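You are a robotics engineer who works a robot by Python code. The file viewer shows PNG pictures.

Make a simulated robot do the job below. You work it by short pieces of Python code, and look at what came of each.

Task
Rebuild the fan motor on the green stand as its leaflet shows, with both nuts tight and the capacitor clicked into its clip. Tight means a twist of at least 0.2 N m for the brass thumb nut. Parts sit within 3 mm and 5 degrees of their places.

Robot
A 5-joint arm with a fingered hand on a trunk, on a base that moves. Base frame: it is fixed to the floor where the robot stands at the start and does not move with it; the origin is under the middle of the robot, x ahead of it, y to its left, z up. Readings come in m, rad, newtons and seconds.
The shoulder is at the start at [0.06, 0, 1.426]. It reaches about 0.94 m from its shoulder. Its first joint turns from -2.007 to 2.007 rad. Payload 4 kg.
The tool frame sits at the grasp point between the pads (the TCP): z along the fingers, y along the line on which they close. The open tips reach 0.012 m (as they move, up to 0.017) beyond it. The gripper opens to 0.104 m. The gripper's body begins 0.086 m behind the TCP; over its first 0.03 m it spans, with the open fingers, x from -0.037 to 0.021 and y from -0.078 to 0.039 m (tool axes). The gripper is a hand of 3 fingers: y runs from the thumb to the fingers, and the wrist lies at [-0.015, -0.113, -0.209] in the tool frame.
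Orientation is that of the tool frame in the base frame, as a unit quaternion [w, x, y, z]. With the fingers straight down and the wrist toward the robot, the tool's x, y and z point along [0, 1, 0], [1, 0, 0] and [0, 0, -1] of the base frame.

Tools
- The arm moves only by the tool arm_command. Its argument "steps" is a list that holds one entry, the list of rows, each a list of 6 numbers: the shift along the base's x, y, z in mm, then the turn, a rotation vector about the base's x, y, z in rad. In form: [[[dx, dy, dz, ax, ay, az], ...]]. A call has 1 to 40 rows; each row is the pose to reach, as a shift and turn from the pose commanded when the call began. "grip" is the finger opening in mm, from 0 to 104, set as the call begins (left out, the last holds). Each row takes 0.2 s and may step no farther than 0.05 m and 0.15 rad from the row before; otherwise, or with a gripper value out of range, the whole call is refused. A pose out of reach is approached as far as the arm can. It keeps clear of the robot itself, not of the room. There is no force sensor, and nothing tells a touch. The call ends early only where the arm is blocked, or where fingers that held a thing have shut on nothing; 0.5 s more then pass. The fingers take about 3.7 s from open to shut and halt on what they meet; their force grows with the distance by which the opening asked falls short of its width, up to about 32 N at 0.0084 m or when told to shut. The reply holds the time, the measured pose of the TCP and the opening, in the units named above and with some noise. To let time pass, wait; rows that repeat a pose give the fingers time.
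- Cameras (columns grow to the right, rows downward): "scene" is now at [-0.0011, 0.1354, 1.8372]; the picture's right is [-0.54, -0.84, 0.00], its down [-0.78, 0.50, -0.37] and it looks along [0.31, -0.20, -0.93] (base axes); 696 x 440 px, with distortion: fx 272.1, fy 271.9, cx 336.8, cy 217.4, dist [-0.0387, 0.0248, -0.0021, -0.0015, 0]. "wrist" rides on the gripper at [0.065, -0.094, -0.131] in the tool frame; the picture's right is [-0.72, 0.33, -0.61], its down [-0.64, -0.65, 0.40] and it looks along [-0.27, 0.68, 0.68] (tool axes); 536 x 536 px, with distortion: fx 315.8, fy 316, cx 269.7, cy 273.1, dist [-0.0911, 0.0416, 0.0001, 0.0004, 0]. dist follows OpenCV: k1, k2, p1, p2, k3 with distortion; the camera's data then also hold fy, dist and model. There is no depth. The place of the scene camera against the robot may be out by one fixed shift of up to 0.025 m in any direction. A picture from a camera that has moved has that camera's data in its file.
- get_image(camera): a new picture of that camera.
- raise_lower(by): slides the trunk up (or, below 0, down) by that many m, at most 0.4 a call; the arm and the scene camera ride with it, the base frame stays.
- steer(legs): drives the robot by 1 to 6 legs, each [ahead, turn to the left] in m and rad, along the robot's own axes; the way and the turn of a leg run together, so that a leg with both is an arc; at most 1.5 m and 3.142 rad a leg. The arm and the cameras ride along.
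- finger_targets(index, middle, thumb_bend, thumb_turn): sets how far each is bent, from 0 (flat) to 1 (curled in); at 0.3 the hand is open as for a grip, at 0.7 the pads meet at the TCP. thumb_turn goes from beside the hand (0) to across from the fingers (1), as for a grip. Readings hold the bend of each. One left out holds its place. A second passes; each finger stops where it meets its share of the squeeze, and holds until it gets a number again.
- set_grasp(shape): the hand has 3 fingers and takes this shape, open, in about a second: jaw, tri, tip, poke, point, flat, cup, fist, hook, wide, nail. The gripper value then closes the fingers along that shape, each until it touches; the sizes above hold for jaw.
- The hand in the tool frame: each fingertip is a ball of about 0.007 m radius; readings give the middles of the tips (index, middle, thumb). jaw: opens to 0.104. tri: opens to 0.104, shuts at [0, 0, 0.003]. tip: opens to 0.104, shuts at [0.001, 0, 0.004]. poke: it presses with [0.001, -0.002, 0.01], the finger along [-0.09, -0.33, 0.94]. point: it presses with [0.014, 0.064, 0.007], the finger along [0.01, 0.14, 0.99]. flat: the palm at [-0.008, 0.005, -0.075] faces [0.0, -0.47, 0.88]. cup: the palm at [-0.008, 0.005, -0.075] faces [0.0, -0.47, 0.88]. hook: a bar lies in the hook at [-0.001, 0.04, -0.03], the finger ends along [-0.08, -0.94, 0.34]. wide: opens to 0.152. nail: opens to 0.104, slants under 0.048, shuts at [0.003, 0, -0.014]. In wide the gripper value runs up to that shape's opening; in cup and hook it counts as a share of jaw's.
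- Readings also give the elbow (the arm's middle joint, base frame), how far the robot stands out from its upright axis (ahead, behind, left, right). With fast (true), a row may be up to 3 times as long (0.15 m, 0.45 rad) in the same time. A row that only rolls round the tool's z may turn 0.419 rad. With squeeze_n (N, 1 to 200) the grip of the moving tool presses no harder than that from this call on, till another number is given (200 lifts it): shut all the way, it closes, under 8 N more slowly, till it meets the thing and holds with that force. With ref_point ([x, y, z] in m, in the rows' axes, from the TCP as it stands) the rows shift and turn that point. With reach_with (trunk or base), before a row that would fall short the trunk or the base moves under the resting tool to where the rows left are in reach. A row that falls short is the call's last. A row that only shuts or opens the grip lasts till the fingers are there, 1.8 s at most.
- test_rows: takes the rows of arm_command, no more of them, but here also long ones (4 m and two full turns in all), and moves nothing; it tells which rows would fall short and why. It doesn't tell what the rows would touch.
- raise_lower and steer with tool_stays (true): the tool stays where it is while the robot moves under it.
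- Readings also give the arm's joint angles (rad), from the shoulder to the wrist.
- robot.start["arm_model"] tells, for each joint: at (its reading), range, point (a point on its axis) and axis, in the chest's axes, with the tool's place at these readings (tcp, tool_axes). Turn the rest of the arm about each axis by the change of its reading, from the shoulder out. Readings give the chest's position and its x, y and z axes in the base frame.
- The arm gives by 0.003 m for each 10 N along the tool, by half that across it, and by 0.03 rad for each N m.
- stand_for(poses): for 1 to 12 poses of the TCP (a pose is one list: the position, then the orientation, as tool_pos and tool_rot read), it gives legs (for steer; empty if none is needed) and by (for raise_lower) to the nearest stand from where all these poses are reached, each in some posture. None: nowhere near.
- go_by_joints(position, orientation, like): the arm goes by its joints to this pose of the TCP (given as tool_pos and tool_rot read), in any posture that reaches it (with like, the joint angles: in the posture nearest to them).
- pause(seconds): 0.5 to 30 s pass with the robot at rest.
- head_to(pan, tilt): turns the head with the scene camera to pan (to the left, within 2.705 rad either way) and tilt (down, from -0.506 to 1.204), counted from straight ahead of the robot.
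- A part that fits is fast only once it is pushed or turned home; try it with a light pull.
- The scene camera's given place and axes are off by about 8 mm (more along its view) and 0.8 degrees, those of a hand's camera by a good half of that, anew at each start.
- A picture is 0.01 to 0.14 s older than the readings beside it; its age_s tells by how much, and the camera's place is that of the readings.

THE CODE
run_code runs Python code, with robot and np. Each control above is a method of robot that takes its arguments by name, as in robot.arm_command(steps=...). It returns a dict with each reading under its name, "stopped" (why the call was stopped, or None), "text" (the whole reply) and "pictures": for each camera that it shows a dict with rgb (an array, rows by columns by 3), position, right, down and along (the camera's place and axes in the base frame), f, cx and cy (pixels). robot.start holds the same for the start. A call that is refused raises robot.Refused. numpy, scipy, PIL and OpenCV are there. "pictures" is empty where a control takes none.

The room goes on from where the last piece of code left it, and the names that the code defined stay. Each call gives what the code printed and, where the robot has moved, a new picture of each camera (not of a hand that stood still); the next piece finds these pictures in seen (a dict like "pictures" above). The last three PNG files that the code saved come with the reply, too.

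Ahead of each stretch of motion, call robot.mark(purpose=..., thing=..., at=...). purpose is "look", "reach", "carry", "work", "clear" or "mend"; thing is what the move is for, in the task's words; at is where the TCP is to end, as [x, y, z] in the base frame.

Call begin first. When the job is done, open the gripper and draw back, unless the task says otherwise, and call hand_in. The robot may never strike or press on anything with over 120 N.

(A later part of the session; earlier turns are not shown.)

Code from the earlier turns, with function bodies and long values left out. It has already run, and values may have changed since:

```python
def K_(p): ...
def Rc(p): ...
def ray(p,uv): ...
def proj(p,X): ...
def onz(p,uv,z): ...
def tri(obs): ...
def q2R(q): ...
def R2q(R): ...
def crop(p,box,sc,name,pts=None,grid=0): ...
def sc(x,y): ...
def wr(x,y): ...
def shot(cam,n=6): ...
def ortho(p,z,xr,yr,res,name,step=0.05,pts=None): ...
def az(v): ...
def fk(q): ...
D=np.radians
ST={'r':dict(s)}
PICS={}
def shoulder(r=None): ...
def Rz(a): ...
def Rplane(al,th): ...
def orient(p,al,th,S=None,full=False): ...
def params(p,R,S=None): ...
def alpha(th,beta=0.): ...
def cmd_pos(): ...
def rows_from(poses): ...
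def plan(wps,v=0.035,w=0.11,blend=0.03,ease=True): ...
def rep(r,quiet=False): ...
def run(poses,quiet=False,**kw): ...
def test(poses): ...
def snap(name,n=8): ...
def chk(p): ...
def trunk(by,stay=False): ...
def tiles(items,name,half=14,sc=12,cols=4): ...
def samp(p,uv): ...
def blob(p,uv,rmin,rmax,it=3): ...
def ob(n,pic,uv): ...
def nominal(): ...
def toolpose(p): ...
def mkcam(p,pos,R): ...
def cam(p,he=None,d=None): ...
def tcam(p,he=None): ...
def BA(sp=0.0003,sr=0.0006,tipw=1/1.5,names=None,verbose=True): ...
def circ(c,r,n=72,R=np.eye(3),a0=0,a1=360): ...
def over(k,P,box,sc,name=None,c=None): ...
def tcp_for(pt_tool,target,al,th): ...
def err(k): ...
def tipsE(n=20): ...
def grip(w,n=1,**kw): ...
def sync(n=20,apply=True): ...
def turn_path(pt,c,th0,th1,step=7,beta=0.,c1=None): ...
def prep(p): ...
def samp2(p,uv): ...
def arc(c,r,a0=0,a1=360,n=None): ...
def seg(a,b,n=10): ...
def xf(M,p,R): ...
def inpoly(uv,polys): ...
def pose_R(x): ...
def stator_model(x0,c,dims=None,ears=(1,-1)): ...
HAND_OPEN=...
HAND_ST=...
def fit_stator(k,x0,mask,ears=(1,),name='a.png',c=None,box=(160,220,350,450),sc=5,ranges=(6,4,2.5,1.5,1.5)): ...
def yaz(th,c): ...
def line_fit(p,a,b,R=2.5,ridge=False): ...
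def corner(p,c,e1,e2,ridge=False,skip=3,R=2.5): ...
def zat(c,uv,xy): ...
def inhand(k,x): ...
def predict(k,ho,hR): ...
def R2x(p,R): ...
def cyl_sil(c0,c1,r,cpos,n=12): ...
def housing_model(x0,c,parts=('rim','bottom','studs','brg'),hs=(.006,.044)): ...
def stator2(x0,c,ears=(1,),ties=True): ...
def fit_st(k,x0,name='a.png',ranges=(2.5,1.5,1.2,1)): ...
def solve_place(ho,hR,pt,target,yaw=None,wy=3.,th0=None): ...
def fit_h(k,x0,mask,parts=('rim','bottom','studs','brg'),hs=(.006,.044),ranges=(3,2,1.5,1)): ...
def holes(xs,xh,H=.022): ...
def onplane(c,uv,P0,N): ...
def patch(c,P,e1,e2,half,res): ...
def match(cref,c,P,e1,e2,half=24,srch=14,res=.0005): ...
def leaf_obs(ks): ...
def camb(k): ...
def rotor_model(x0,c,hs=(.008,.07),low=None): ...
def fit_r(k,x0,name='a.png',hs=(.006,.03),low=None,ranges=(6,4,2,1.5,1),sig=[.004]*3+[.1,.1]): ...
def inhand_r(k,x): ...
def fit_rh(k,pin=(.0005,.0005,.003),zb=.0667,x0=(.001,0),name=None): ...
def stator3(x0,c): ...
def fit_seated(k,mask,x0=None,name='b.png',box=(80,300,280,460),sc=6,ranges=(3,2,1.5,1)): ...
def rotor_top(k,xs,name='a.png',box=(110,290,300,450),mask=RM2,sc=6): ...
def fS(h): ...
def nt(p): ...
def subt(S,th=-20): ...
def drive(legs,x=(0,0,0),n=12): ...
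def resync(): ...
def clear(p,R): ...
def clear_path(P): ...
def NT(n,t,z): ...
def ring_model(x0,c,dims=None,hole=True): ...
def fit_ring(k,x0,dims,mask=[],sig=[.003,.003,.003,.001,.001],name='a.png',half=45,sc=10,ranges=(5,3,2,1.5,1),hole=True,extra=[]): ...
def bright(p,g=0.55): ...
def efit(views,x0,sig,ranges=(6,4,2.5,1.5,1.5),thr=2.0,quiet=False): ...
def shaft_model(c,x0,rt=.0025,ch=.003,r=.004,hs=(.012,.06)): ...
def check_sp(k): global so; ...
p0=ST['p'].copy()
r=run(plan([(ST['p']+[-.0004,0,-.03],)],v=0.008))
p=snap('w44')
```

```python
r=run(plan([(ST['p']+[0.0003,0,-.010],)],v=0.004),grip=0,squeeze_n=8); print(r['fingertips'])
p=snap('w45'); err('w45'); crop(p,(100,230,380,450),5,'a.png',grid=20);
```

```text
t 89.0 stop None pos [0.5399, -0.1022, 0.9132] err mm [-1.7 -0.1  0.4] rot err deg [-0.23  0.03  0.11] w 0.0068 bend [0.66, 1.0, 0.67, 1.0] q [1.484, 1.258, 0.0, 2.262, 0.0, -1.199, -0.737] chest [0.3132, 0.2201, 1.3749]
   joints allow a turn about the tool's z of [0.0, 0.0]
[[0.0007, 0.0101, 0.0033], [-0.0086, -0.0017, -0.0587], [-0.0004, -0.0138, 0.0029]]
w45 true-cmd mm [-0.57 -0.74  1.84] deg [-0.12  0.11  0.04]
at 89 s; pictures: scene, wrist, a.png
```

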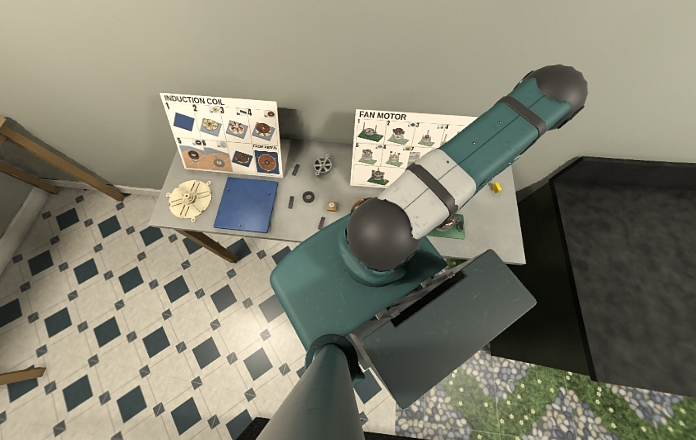

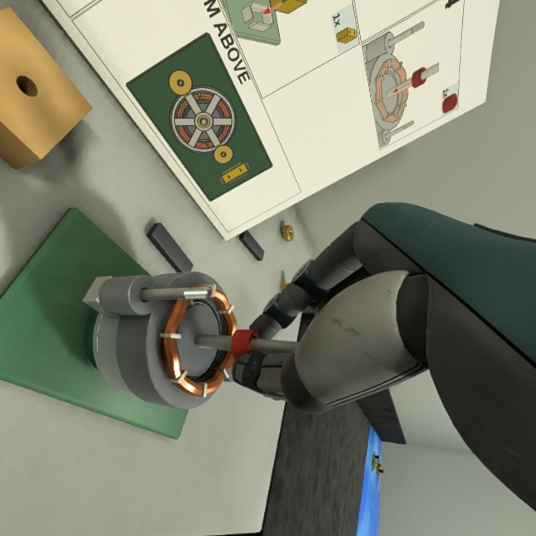

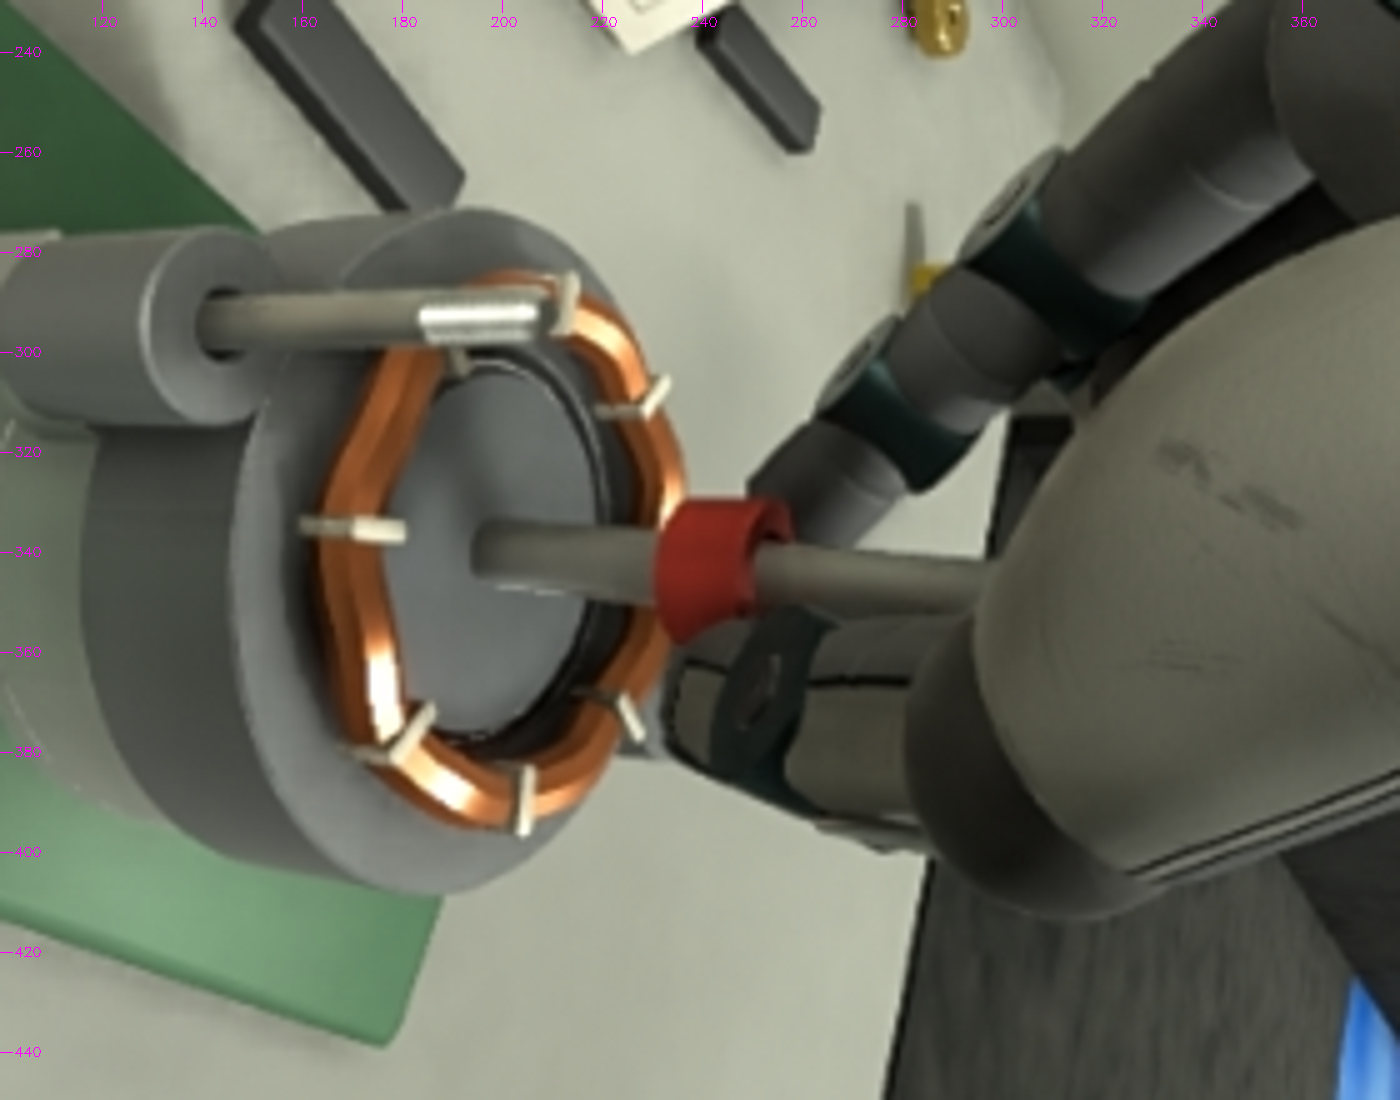

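```python
r=run(plan([(ST['p']+[0.001,0.0006,-.010],)],v=0.004)); print(r['fingertips'])
p=snap('w46'); err('w46'); crop(p,(100,230,380,450),4,'b.png',grid=20)
if r['tool_pos'][2]-ST['p'][2]<0.0015:
    r=run(plan([(ST['p']+[0,0,-.012],)],v=0.004)); print(r['fingertips'])
    p=snap('w47'); err('w47'); crop(p,(100,230,380,450),4,'a.png',grid=20)
```

```text
t 90.3 stop None pos [0.5408, -0.1028, 0.9031] err mm [-1.8 -1.3  0.3] rot err deg [-0.23  0.03 -0.06] w 0.0092 bend [0.66, 1.0, 0.66, 1.0] q [1.484, 1.295, 0.0, 2.232, 0.0, -1.208, -0.737] chest [0.3131, 0.22, 1.3749]
   joints allow a turn about the tool's z of [0.0, 0.0]
[[0.001, 0.0115, 0.0036], [-0.0086, -0.0022, -0.059], [0.0006, -0.0138, 0.0026]]
w46 true-cmd mm [-1.69 -1.06  0.  ] deg [-0.08 -0.05 -0.07]
t 91.6 stop None pos [0.5411, -0.1013, 0.8915] err mm [-1.5  0.2  0.7] rot err deg [-0.2   0.05  0.03] w 0.0084 bend [0.66, 1.0, 0.66, 1.0] q [1.482, 1.33, 0.0, 2.203, 0.0, -1.215, -0.735] chest [0.3131, 0.22, 1.3749]
   joints allow a turn about the tool's z of [0.0, 0.0]
[[0.001, 0.0115, 0.0036], [-0.0086, -0.0022, -0.059], [0.0006, -0.0138, 0.0026]]
w47 true-cmd mm [-0.97 -0.34  1.24] deg [-0.13 -0.01 -0.08]
at 92 s; pictures: scene, wrist, b.png, a.png
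```

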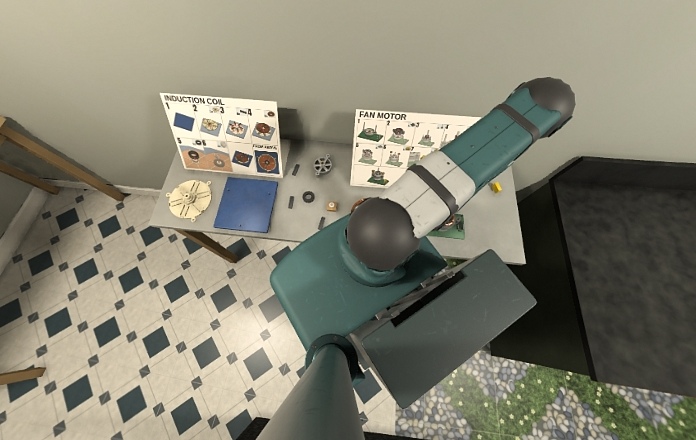

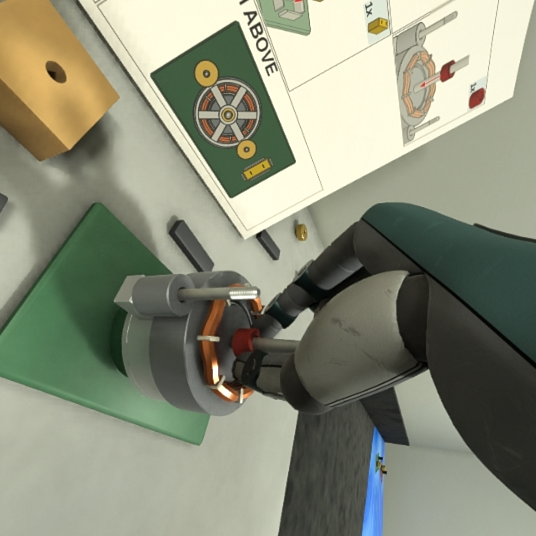

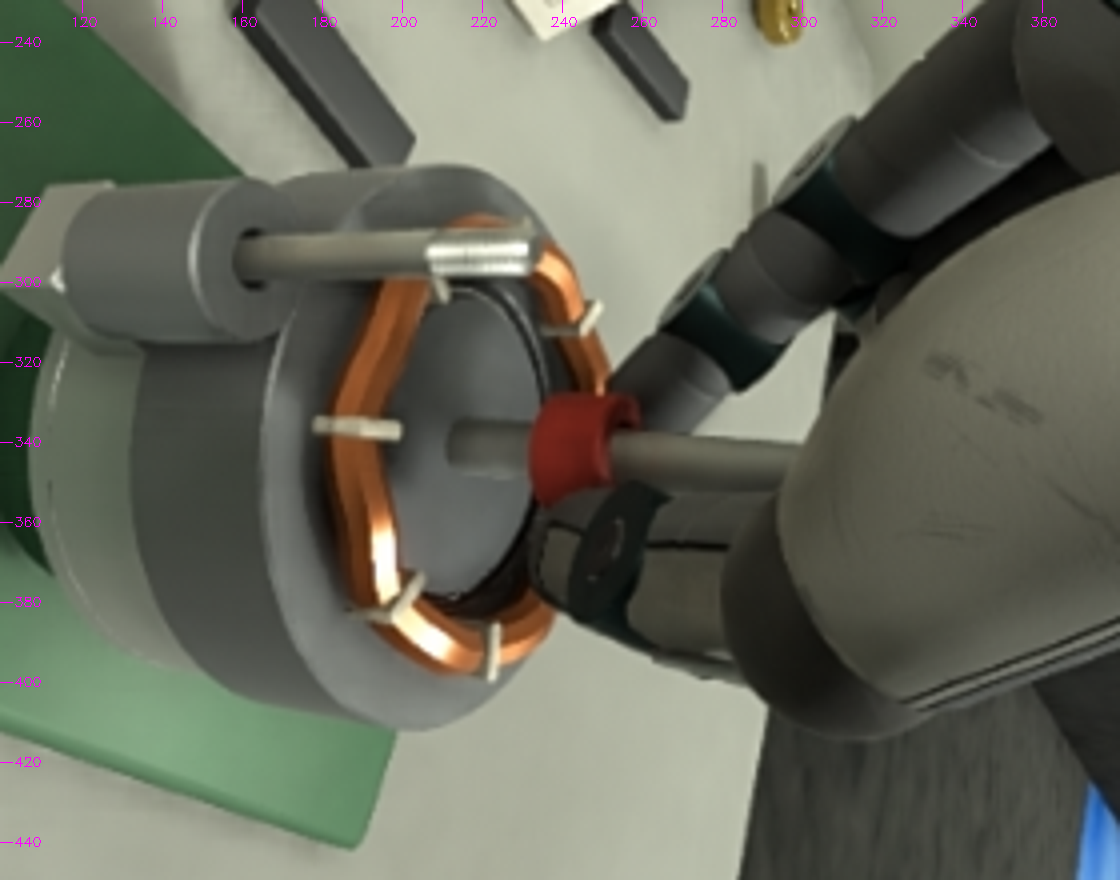

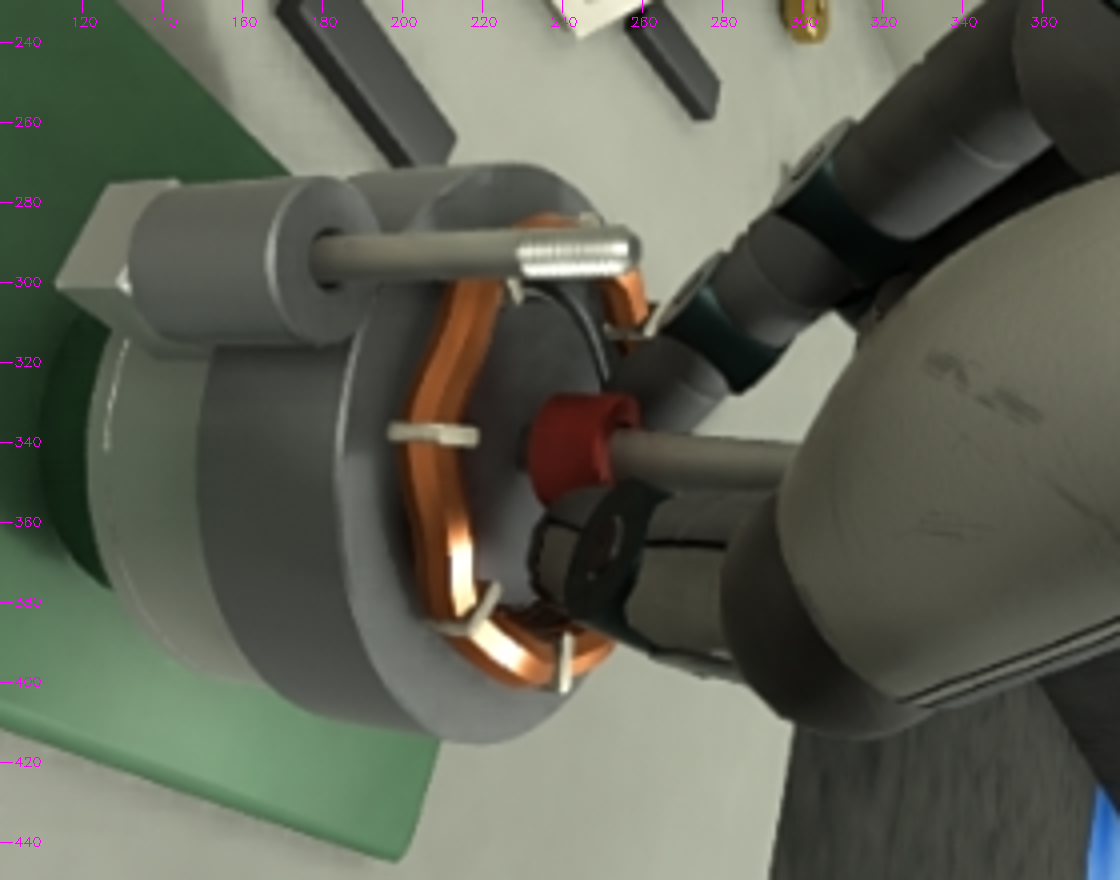

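```python
p0=ST['p'].copy(); lean=-ST['R'][:,2]*[1,1,0]; lean/=np.linalg.norm(lean)
robot.mark(purpose='clear',thing='red spacer',at=(p0+lean*.015+[0,0,.095]).tolist())
r=run([(p0+[-.0005,0,-.0012],ST['R']),(p0+[-.0008,0,-.002],ST['R'])]+[(p0+[-.0008,0,-.002]+lean*.001*i,ST['R']) for i in(0,1,2,3)],grip=24,squeeze_n=10); print(r['fingertips'])
p=snap('w48'); crop(p,(100,230,380,450),4,'b.png',grid=20)
if r['width']>0.019:
    r=run(plan([(p0+lean*.007+[0,0,.008],),(p0+lean*.015+[0,0,.095],)],v=0.018,blend=0.006)); p=snap('w49'); err('w49')
    xs49=fit_seated('w49',[],name=None); c_=xs49[:3]
    over('w49',[circ(c_+[0,0,.0098],.008,24),circ(c_,.008,24),circ(c_+[0,0,.0771],.0025,12)],(60,260,280,420),6,'a.png')
```

```text
t 93.3 stop None pos [0.543, -0.1012, 0.8888] err mm [-0.1 -2.4  0. ] rot err deg [-0.19 -0.2   0.09] w 0.0231 bend [0.62, 0.92, 0.6, 1.0] q [1.478, 1.34, 0.0, 2.199, 0.0, -1.22, -0.733] chest [0.3137, 0.2201, 1.375]
   joints allow a turn about the tool's z of [0.0, 0.0]
[[0.0007, 0.0171, 0.0041], [-0.009, -0.0039, -0.0464], [0.0003, -0.0174, 0.002]]
t 95.5 stop None pos [0.5503, -0.088, 0.9854] err mm [ 0.9  0.1 -0.4] rot err deg [-0.   -0.27  0.05] w 0.0249 bend [0.6, 0.93, 0.61, 1.0] q [1.443, 1.025, 0.0, 2.447, 0.0, -1.15, -0.723] chest [0.3132, 0.22, 1.3749]
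   joints allow a turn about the tool's z of [0.0, 0.0]
w49 true-cmd mm [0.03 0.56 0.48] deg [ 0.16 -0.23 -0.04]
efit n 219 of 314 med px 0.43
stator [ 0.5405 -0.0995  0.8744] [-0.04  0.23 73.79]
at 96 s; pictures: scene, wrist, b.png, a.png
```

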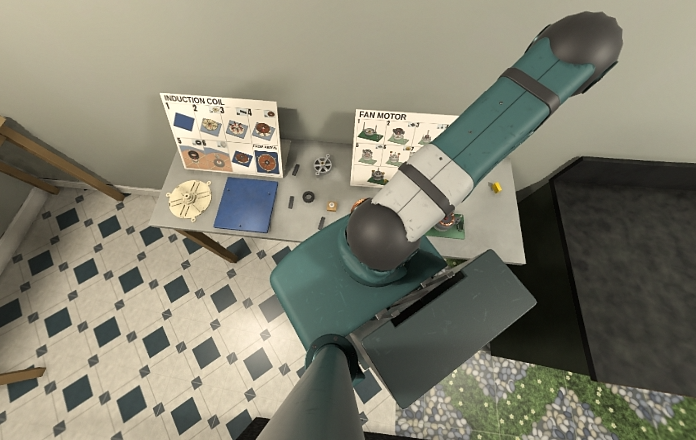

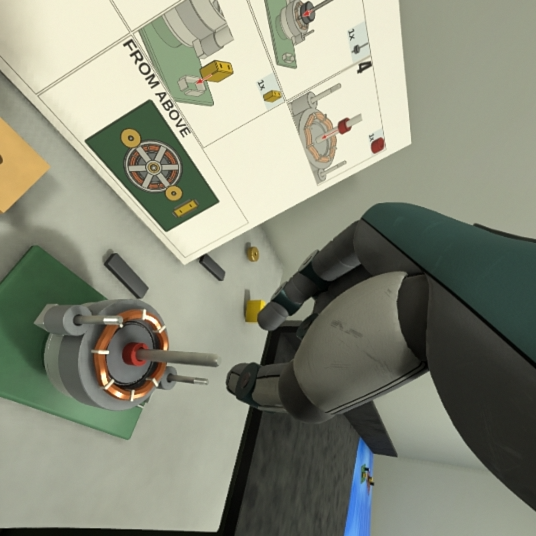

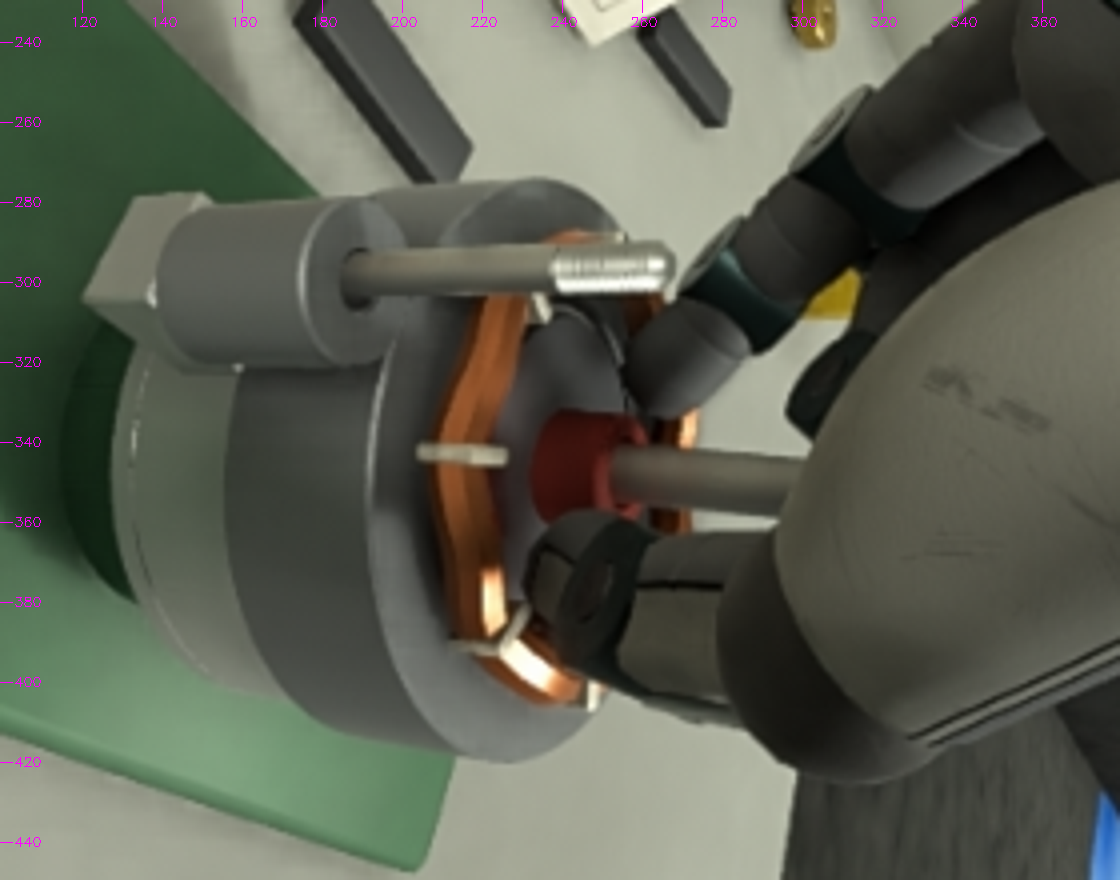

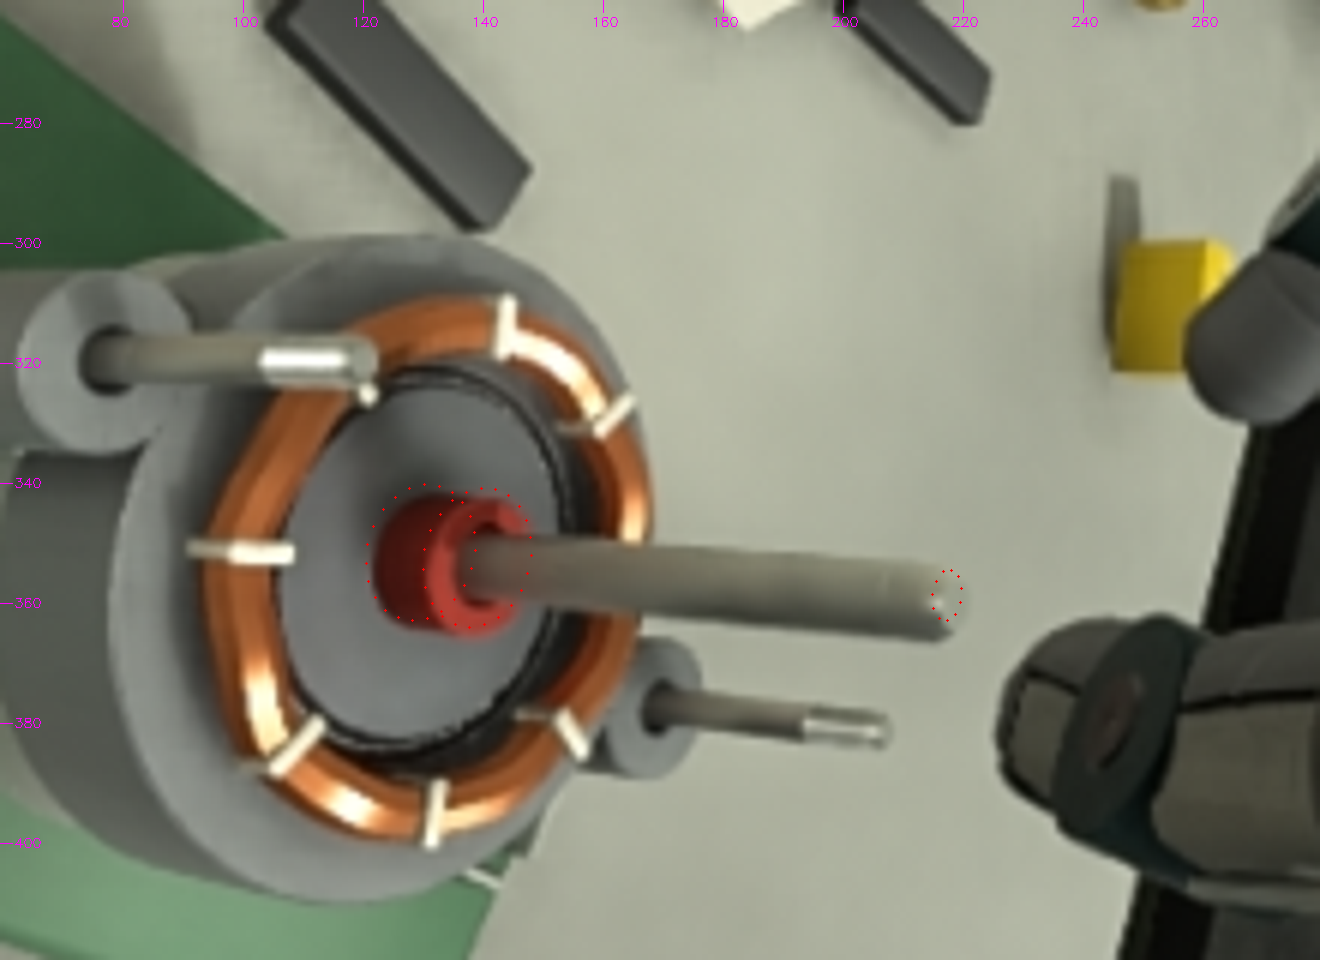

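```python
BD=np.array([.037,.033,.022,.0075,.0032,.0,.011,.010,.0046]) # Ro,Ri,H,Re,Rh,ear dz,Rhub,hub dz,Rbore
def bell_model(x0,c,ears=(1,-1),bottom=True,bore=True,holes_=True):
    cl0=pose_R(x0).T@(c['position']-x0[:3]); a=az(cl0)
    def fn(x,c_,dims=None):
        Ro,Ri,H,Re,Rh,ze,Ru,zu,Rb=dims if dims is not None else (BD if len(x)<7 else x[6:15]); cl=pose_R(x).T@(c_['position']-x[:3])
        M=[arc([0,0,0],Ro,a-150,a+150,80),arc([0,0,zu],Ru,n=30)]
        if bottom: M.append(arc([0,0,-H],Ro,a-75,a+75,40))
        if bore: M.append(arc([0,0,zu],Rb,n=16))
        for k in range(6): M.append(arc([0,0,0],Ri,60*k+13,60*k+47,6))
        for e in ears:
            ce=np.array([.047*e,0,ze]); b=90-90*e
            M+=[arc(ce,Re,b-135,b+135,22),cyl_sil(ce-[0,0,H-.003],ce-[0,0,.002],Re,cl,8)]
            if holes_: M.append(arc(ce,Rh,n=16))
        return xf(np.vstack(M),x[:3],pose_R(x))
    return fn
xb=np.r_[0.8663,0.3018,0.8243,0,0,D(-34.7)]; ks=['w32','w38']; V=[]
for i,k in enumerate(ks):
    f_=bell_model(xb,cam(k)); V.append((cam(k),(lambda x,c,f_=f_,i=i:f_(x[6*i:6*i+6],c,x[12:])),[]))
xx,sd=efit(V,np.r_[xb,xb,BD],([.002]*3+[.002,.002,.02])*2+[.001,.001,.002,.001,.0005,.002,.001,.003,.0005],ranges=(5,3,2,1.5,1)); print(xx[:12].reshape(2,6)*[1,1,1,57.3,57.3,57.3],xx[12:])
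over('w38',[V[1][1](xx,V[1][0])[:,:3]],(0,335,180,530),6,'b.png')
th=D(-20); al=alpha(th); GS=np.array([-0.0013,0.001,0.004]); g=tcp_for(GS,np.r_[xx[6:8],0.812],al,th)
robot.mark(purpose='reach',thing='end bell',at=g.tolist())
r=robot.set_grasp(shape='jaw'); rep(r)
P=plan([(NT(.65,.27,.985),),(NT(.735,.505,.90),al,th),(g+[0,0,.05],)],v=0.035,blend=0.05); clear_path(P)
r=run(P,grip=96,squeeze_n=12); p=snap('w50'); err('w50'); print(r['fingertips']); crop(p,(60,220,360,500),4,'a.png',grid=20);
```

```text
efit n 416 of 620 med px 0.26
[[  0.8676   0.3007   0.8214  -0.0123  -0.0541 -34.8419]
 [  0.8671   0.2996   0.8234  -0.1407  -0.0257 -34.1899]] [ 0.0371  0.0332  0.0238  0.0078  0.0033 -0.0017  0.0108  0.0099  0.0044]
t 96.4 stop None pos [0.5503, -0.088, 0.9853] err mm [ 0.9  0.1 -0.5] rot err deg [-0.   -0.27  0.05] w 0.0949 bend [0.31, 0.36, 0.33, 0.98] q [1.443, 1.025, 0.0, 2.447, 0.0, -1.15, -0.723] chest [0.3133, 0.22, 1.3749]
{'wall': np.float64(0.095), 'table': np.float64(0.054), 'coil': np.float64(0.101), 'fan': np.float64(0.031)}
t 101.2 stop None pos [0.8654, 0.3012, 0.865] err mm [-0.   0.  -0.6] rot err deg [-0.14 -0.    0.06] w 0.0958 bend [0.33, 0.33, 0.32, 0.98] q [0.291, 1.309, 0.0, 1.819, 0.0, -0.661, -0.353] chest [0.3133, 0.2201, 1.3749]
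   joints allow a turn about the tool's z of [0.0, 0.0]
w50 true-cmd mm [1.01 0.95 0.51] deg [0.08 0.09 0.1 ]
[[0.0068, 0.0546, 0.0042], [-0.0114, 0.0557, 0.0044], [0.0002, -0.0557, 0.0031]]
at 101 s; pictures: scene, wrist, b.png, a.png
```

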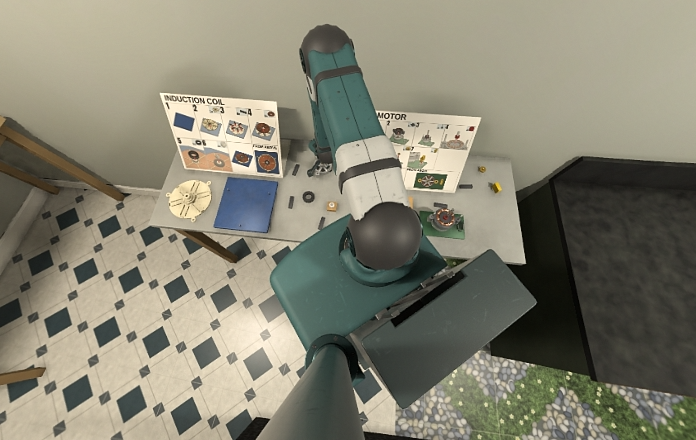

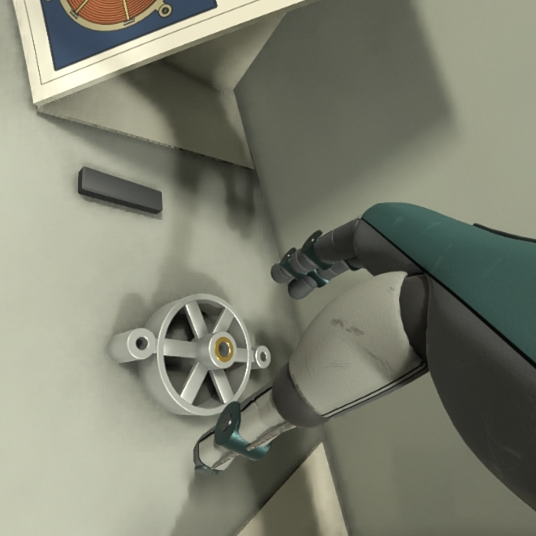

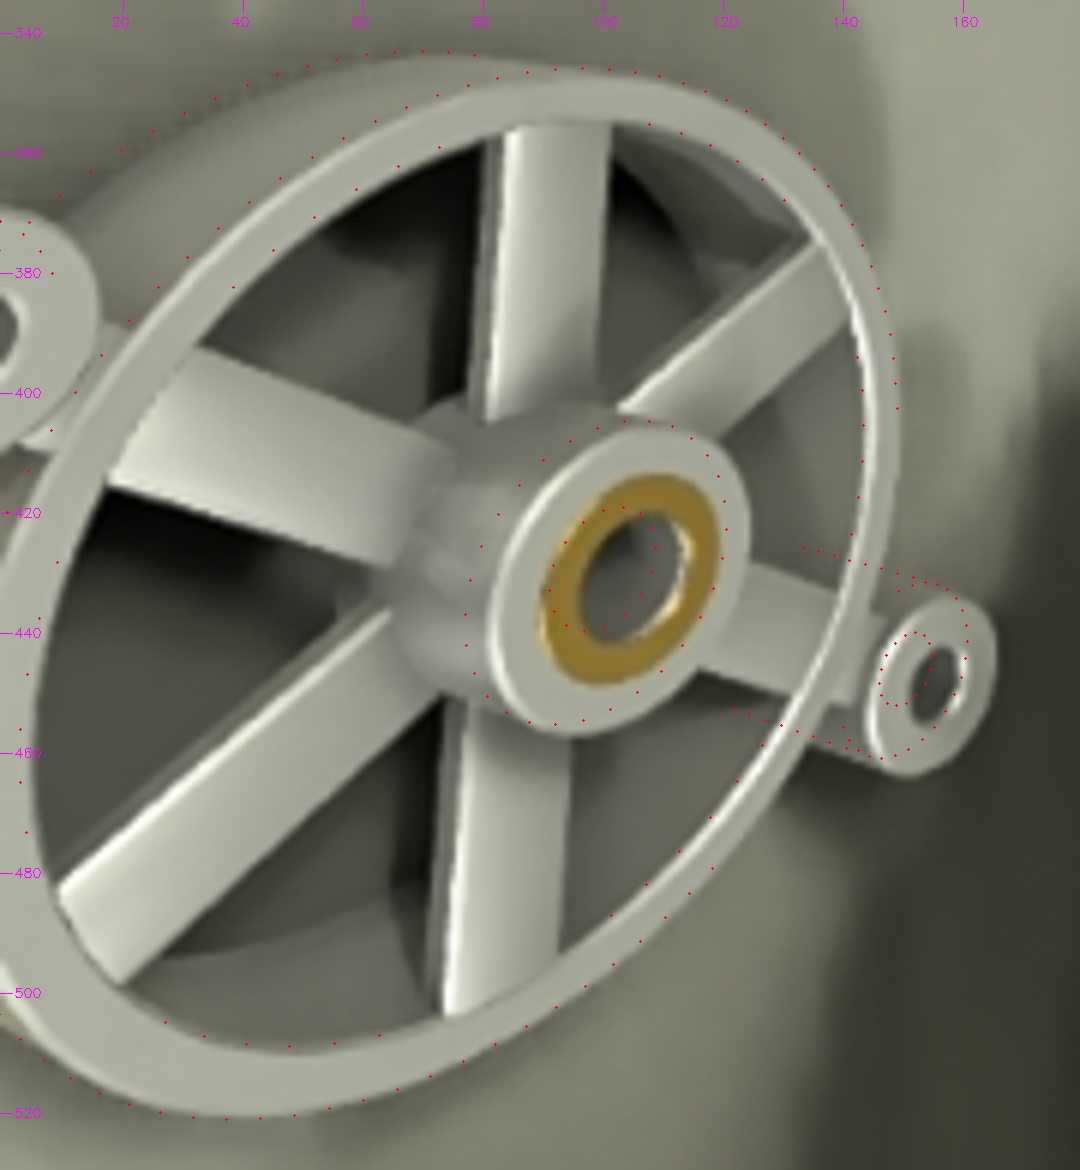

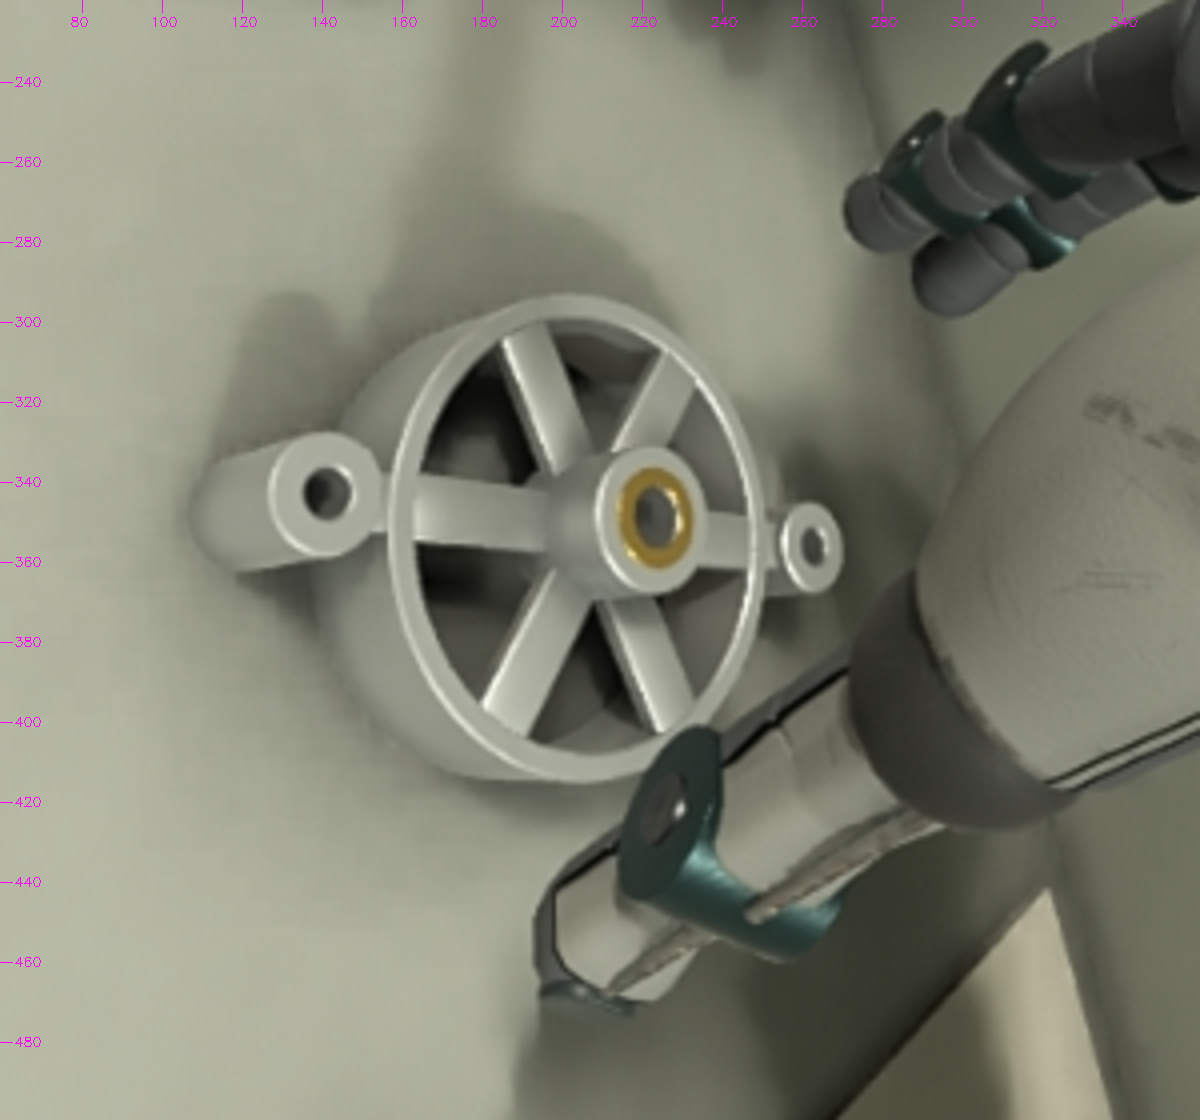

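```python
BD=np.array([.037,.033,.020,.008,.0033,.004,.011,.014,.0046])
xb=np.r_[0.8666,0.3012,0.8208,0,0,D(-34.7)]; ks=['w32','w38','w50']; V=[]
HAND_50=[[(188,478),(190,440),(212,425),(226,399),(242,402),(268,383),(286,362),(330,300),(536,268),(536,536),(215,536)]]
for i,k in enumerate(ks):
    f_=bell_model(xb,cam(k)); V.append((cam(k),(lambda x,c,f_=f_,i=i:f_(x[6*i:6*i+6],c,x[18:])),HAND_50 if i==2 else []))
xx,sd=efit(V,np.r_[xb,xb+[0,-.002,0,0,0,0],xb,BD],([.002]*3+[.002,.002,.02])*3+[.0005,.0005,.002,.001,.0005,.002,.001,.003,.0005],ranges=(6,4,3,2,1.5,1)); print(xx[:18].reshape(3,6)*[1,1,1,57.3,57.3,57.3],xx[18:]); BD=xx[18:]; xb50=xx[12:18]
over('w50',[V[2][1](xx,V[2][0])[:,:3]],(95,280,285,425),7,'a.png');over('w38',[V[1][1](xx,V[1][0])[:,:3]],(0,335,180,530),5,'b.png')
S_=shoulder(); print(S_,ST['S'],params(ST['p'],ST['R'],S_)); EB=xb50[:3]; print('at motor',np.degrees(xb50[5])+subt(S_)+180)
```

```text
efit n 731 of 930 med px 0.19
[[  0.874    0.2958   0.8057   0.0796   0.0694 -34.6989]
 [  0.8675   0.2993   0.8235   0.0173   0.0042 -34.7888]
 [  0.8675   0.3014   0.822    0.15     0.1045 -34.8547]] [0.0369 0.0329 0.0213 0.008  0.0032 0.002  0.011  0.0122 0.0043]
[0.3685 0.2435 1.3749] [0.3713 0.2443 1.3759] (np.float64(0.6759947564019316), -0.34808556912879374, -0.0008213677499530933)
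at motor 75.164887081102
at 101 s; pictures: a.png, b.png
```

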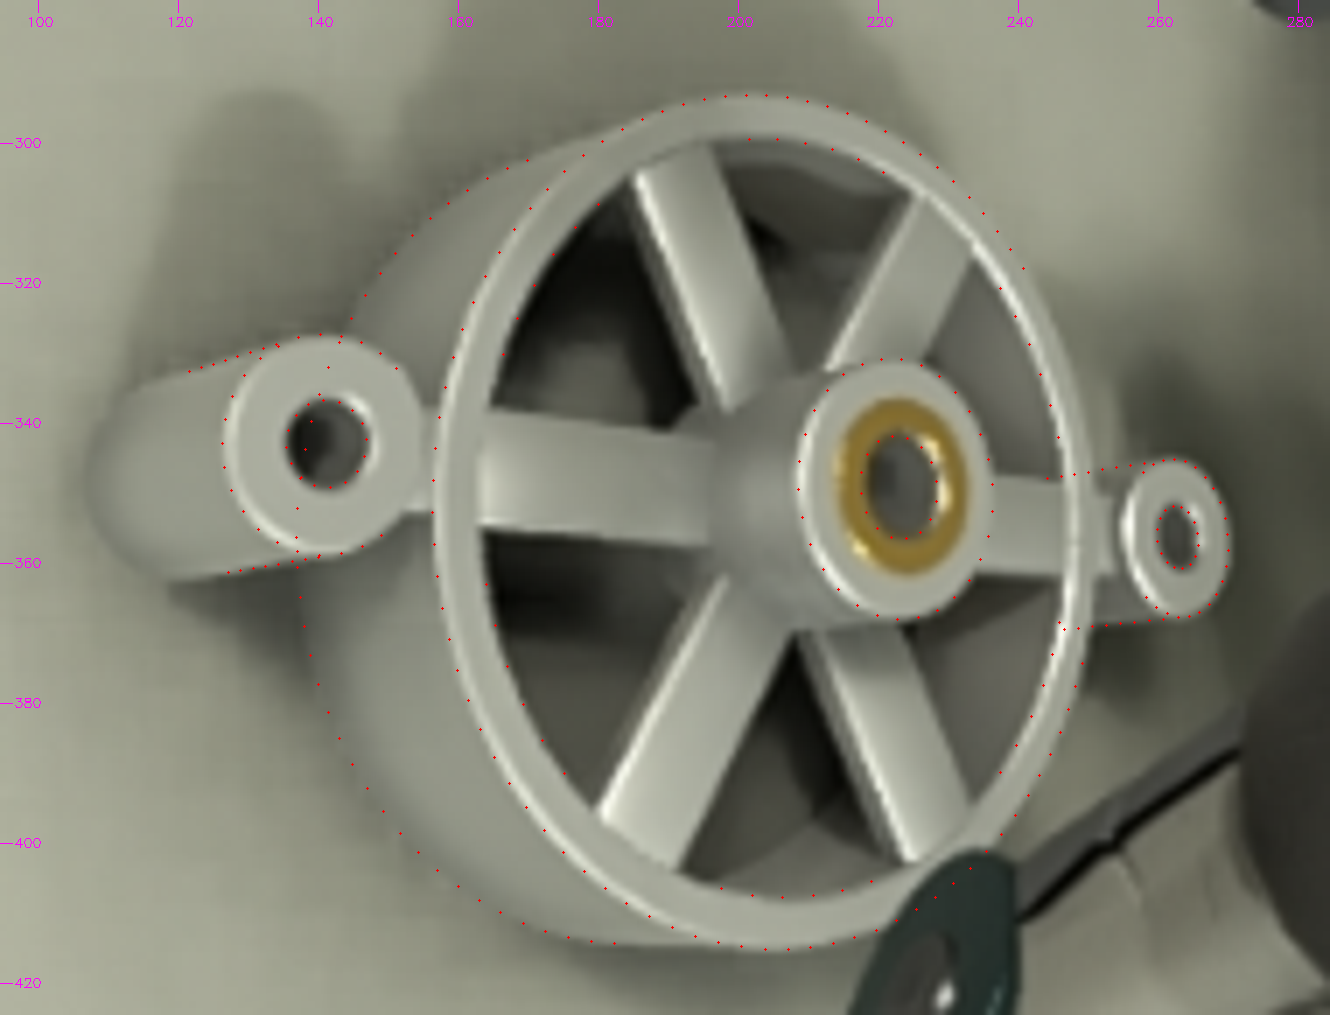

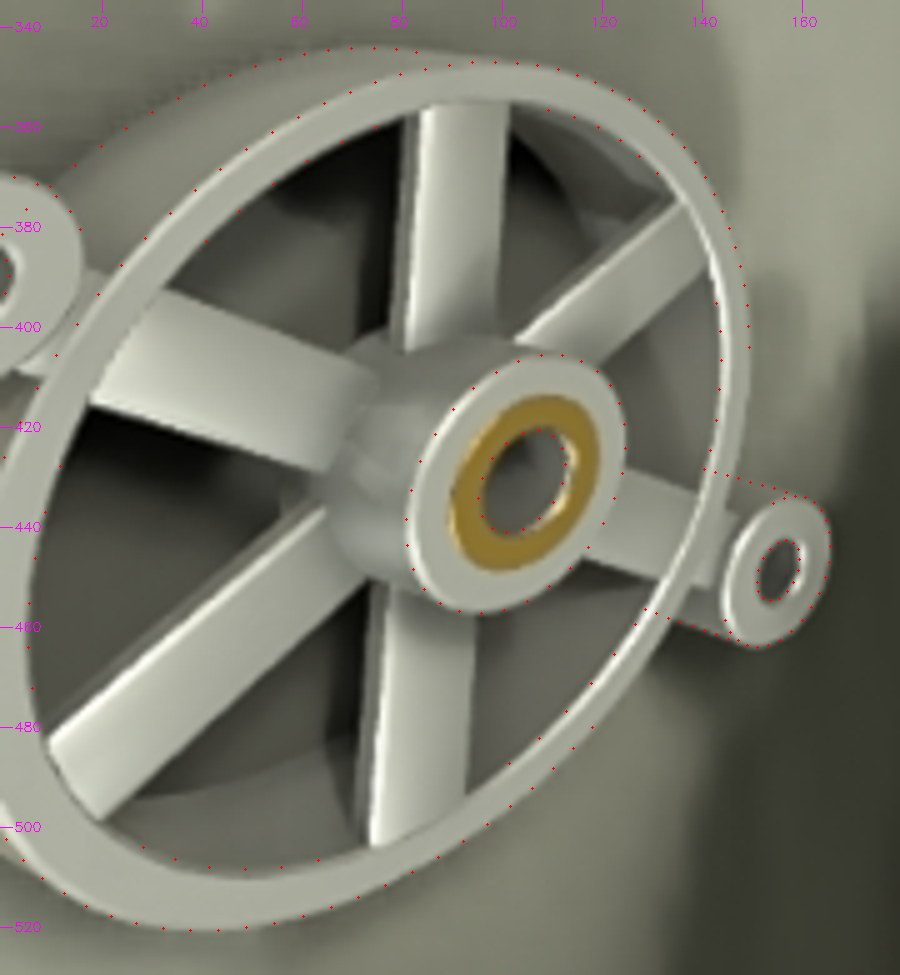

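```python
ST['S']=S_.copy(); a_,R_=toolpose(PICS['w50']); e_=(a_-ST['p'])*[1,1,0]
g=tcp_for(np.array([-.0013,.0005,.004]),np.r_[xb50[:2],0.813],al,th)-e_
r=run(plan([(g,al,th)],v=0.016)); p=snap('w51'); err('w51')
def fit_b(k,x0,mask,name='a.png',ranges=(4,3,2,1.5,1),box=(130,255,340,435),**kw):
    c=cam(k); fn=bell_model(x0,c,**kw); x,sd=efit([(c,fn,mask)],x0,[.003]*3+[.05]*3,ranges=ranges); a_,R_=toolpose(PICS[k])
    print(k,x[:3],np.degrees(x[3:]).round(2),'sd',(sd[:3]*1000).round(2),np.degrees(sd[3:]).round(2),'in tool',(R_.T@(x[:3]-a_)*1000).round(1)); over(k,[fn(x,c)[:,:3]],box,6,name,c=c); return x
x51=fit_b('w51',xb50,HAND_50+[HAND_OPEN[1]],name=None)
r=grip(0,squeeze_n=12); print(r['fingertips']); p=snap('w52'); x52=fit_b('w52',x51,HAND_ST,name='b.png')
robot.mark(purpose='carry',thing='end bell',at=[0.541,-0.1,0.89])
r=run(plan([(ST['p']+[-.005,-.002,.04],)],v=0.014)); print(r['fingertips']); p=snap('w53'); x53=fit_b('w53',predict('w53',*inhand('w52',x52)),HAND_ST)
```

```text
t 102.3 stop None pos [0.8658, 0.3021, 0.8175] err mm [ 0.5 -0.1  0.9] rot err deg [0.01 0.05 0.05] w 0.0958 bend [0.33, 0.33, 0.32, 0.98] q [0.288, 1.452, 0.0, 1.681, 0.0, -0.667, -0.351] chest [0.3133, 0.2201, 1.3749]
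   joints allow a turn about the tool's z of [0.0, 0.0]
w51 true-cmd mm [ 1.03 -0.3   0.29] deg [ 0.01  0.18 -0.01]
efit n 181 of 310 med px 0.14
w51 [0.8664 0.2993 0.8217] [  0.24   0.11 -34.69] sd [0.14 0.05 0.15] [0.14 0.11 0.07] in tool [-3.4 -0.9 -4.1]
t 104.8 stop None pos [0.8666, 0.3019, 0.8178] err mm [ 1.3 -0.3  1.2] rot err deg [-0.05 -0.05  0.06] w 0.0718 bend [0.51, 0.51, 0.33, 0.98] q [0.288, 1.45, 0.0, 1.682, 0.0, -0.67, -0.349] chest [0.3132, 0.2202, 1.3749]
   joints allow a turn about the tool's z of [0.0, 0.0]
[[0.0069, 0.0313, 0.0037], [-0.011, 0.0317, 0.0041], [0.0001, -0.0526, 0.0042]]
efit n 84 of 310 med px 0.34
w52 [0.8695 0.2989 0.8177] [  3.8   -0.55 -34.17] sd [0.24 0.11 0.22] [0.25 0.18 0.13] in tool [-4.4  1.7  0.8]
t 106.1 stop None pos [0.8606, 0.3006, 0.8565] err mm [ 0.3  0.4 -0.1] rot err deg [-0.05 -0.06  0.06] w 0.0719 bend [0.52, 0.51, 0.33, 0.98] q [0.29, 1.333, 0.0, 1.81, 0.0, -0.681, -0.351] chest [0.3135, 0.2202, 1.3749]
   joints allow a turn about the tool's z of [0.0, 0.0]
[[0.0052, 0.0305, 0.0042], [-0.011, 0.0317, 0.0041], [0.0001, -0.0526, 0.0042]]
efit n 83 of 310 med px 0.37
w53 [0.8637 0.2975 0.8558] [  7.29  -0.2  -34.32] sd [0.24 0.12 0.24] [0.25 0.18 0.11] in tool [-4.1  2.2  2.3]
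at 106 s; pictures: scene, wrist, b.png, a.png
```

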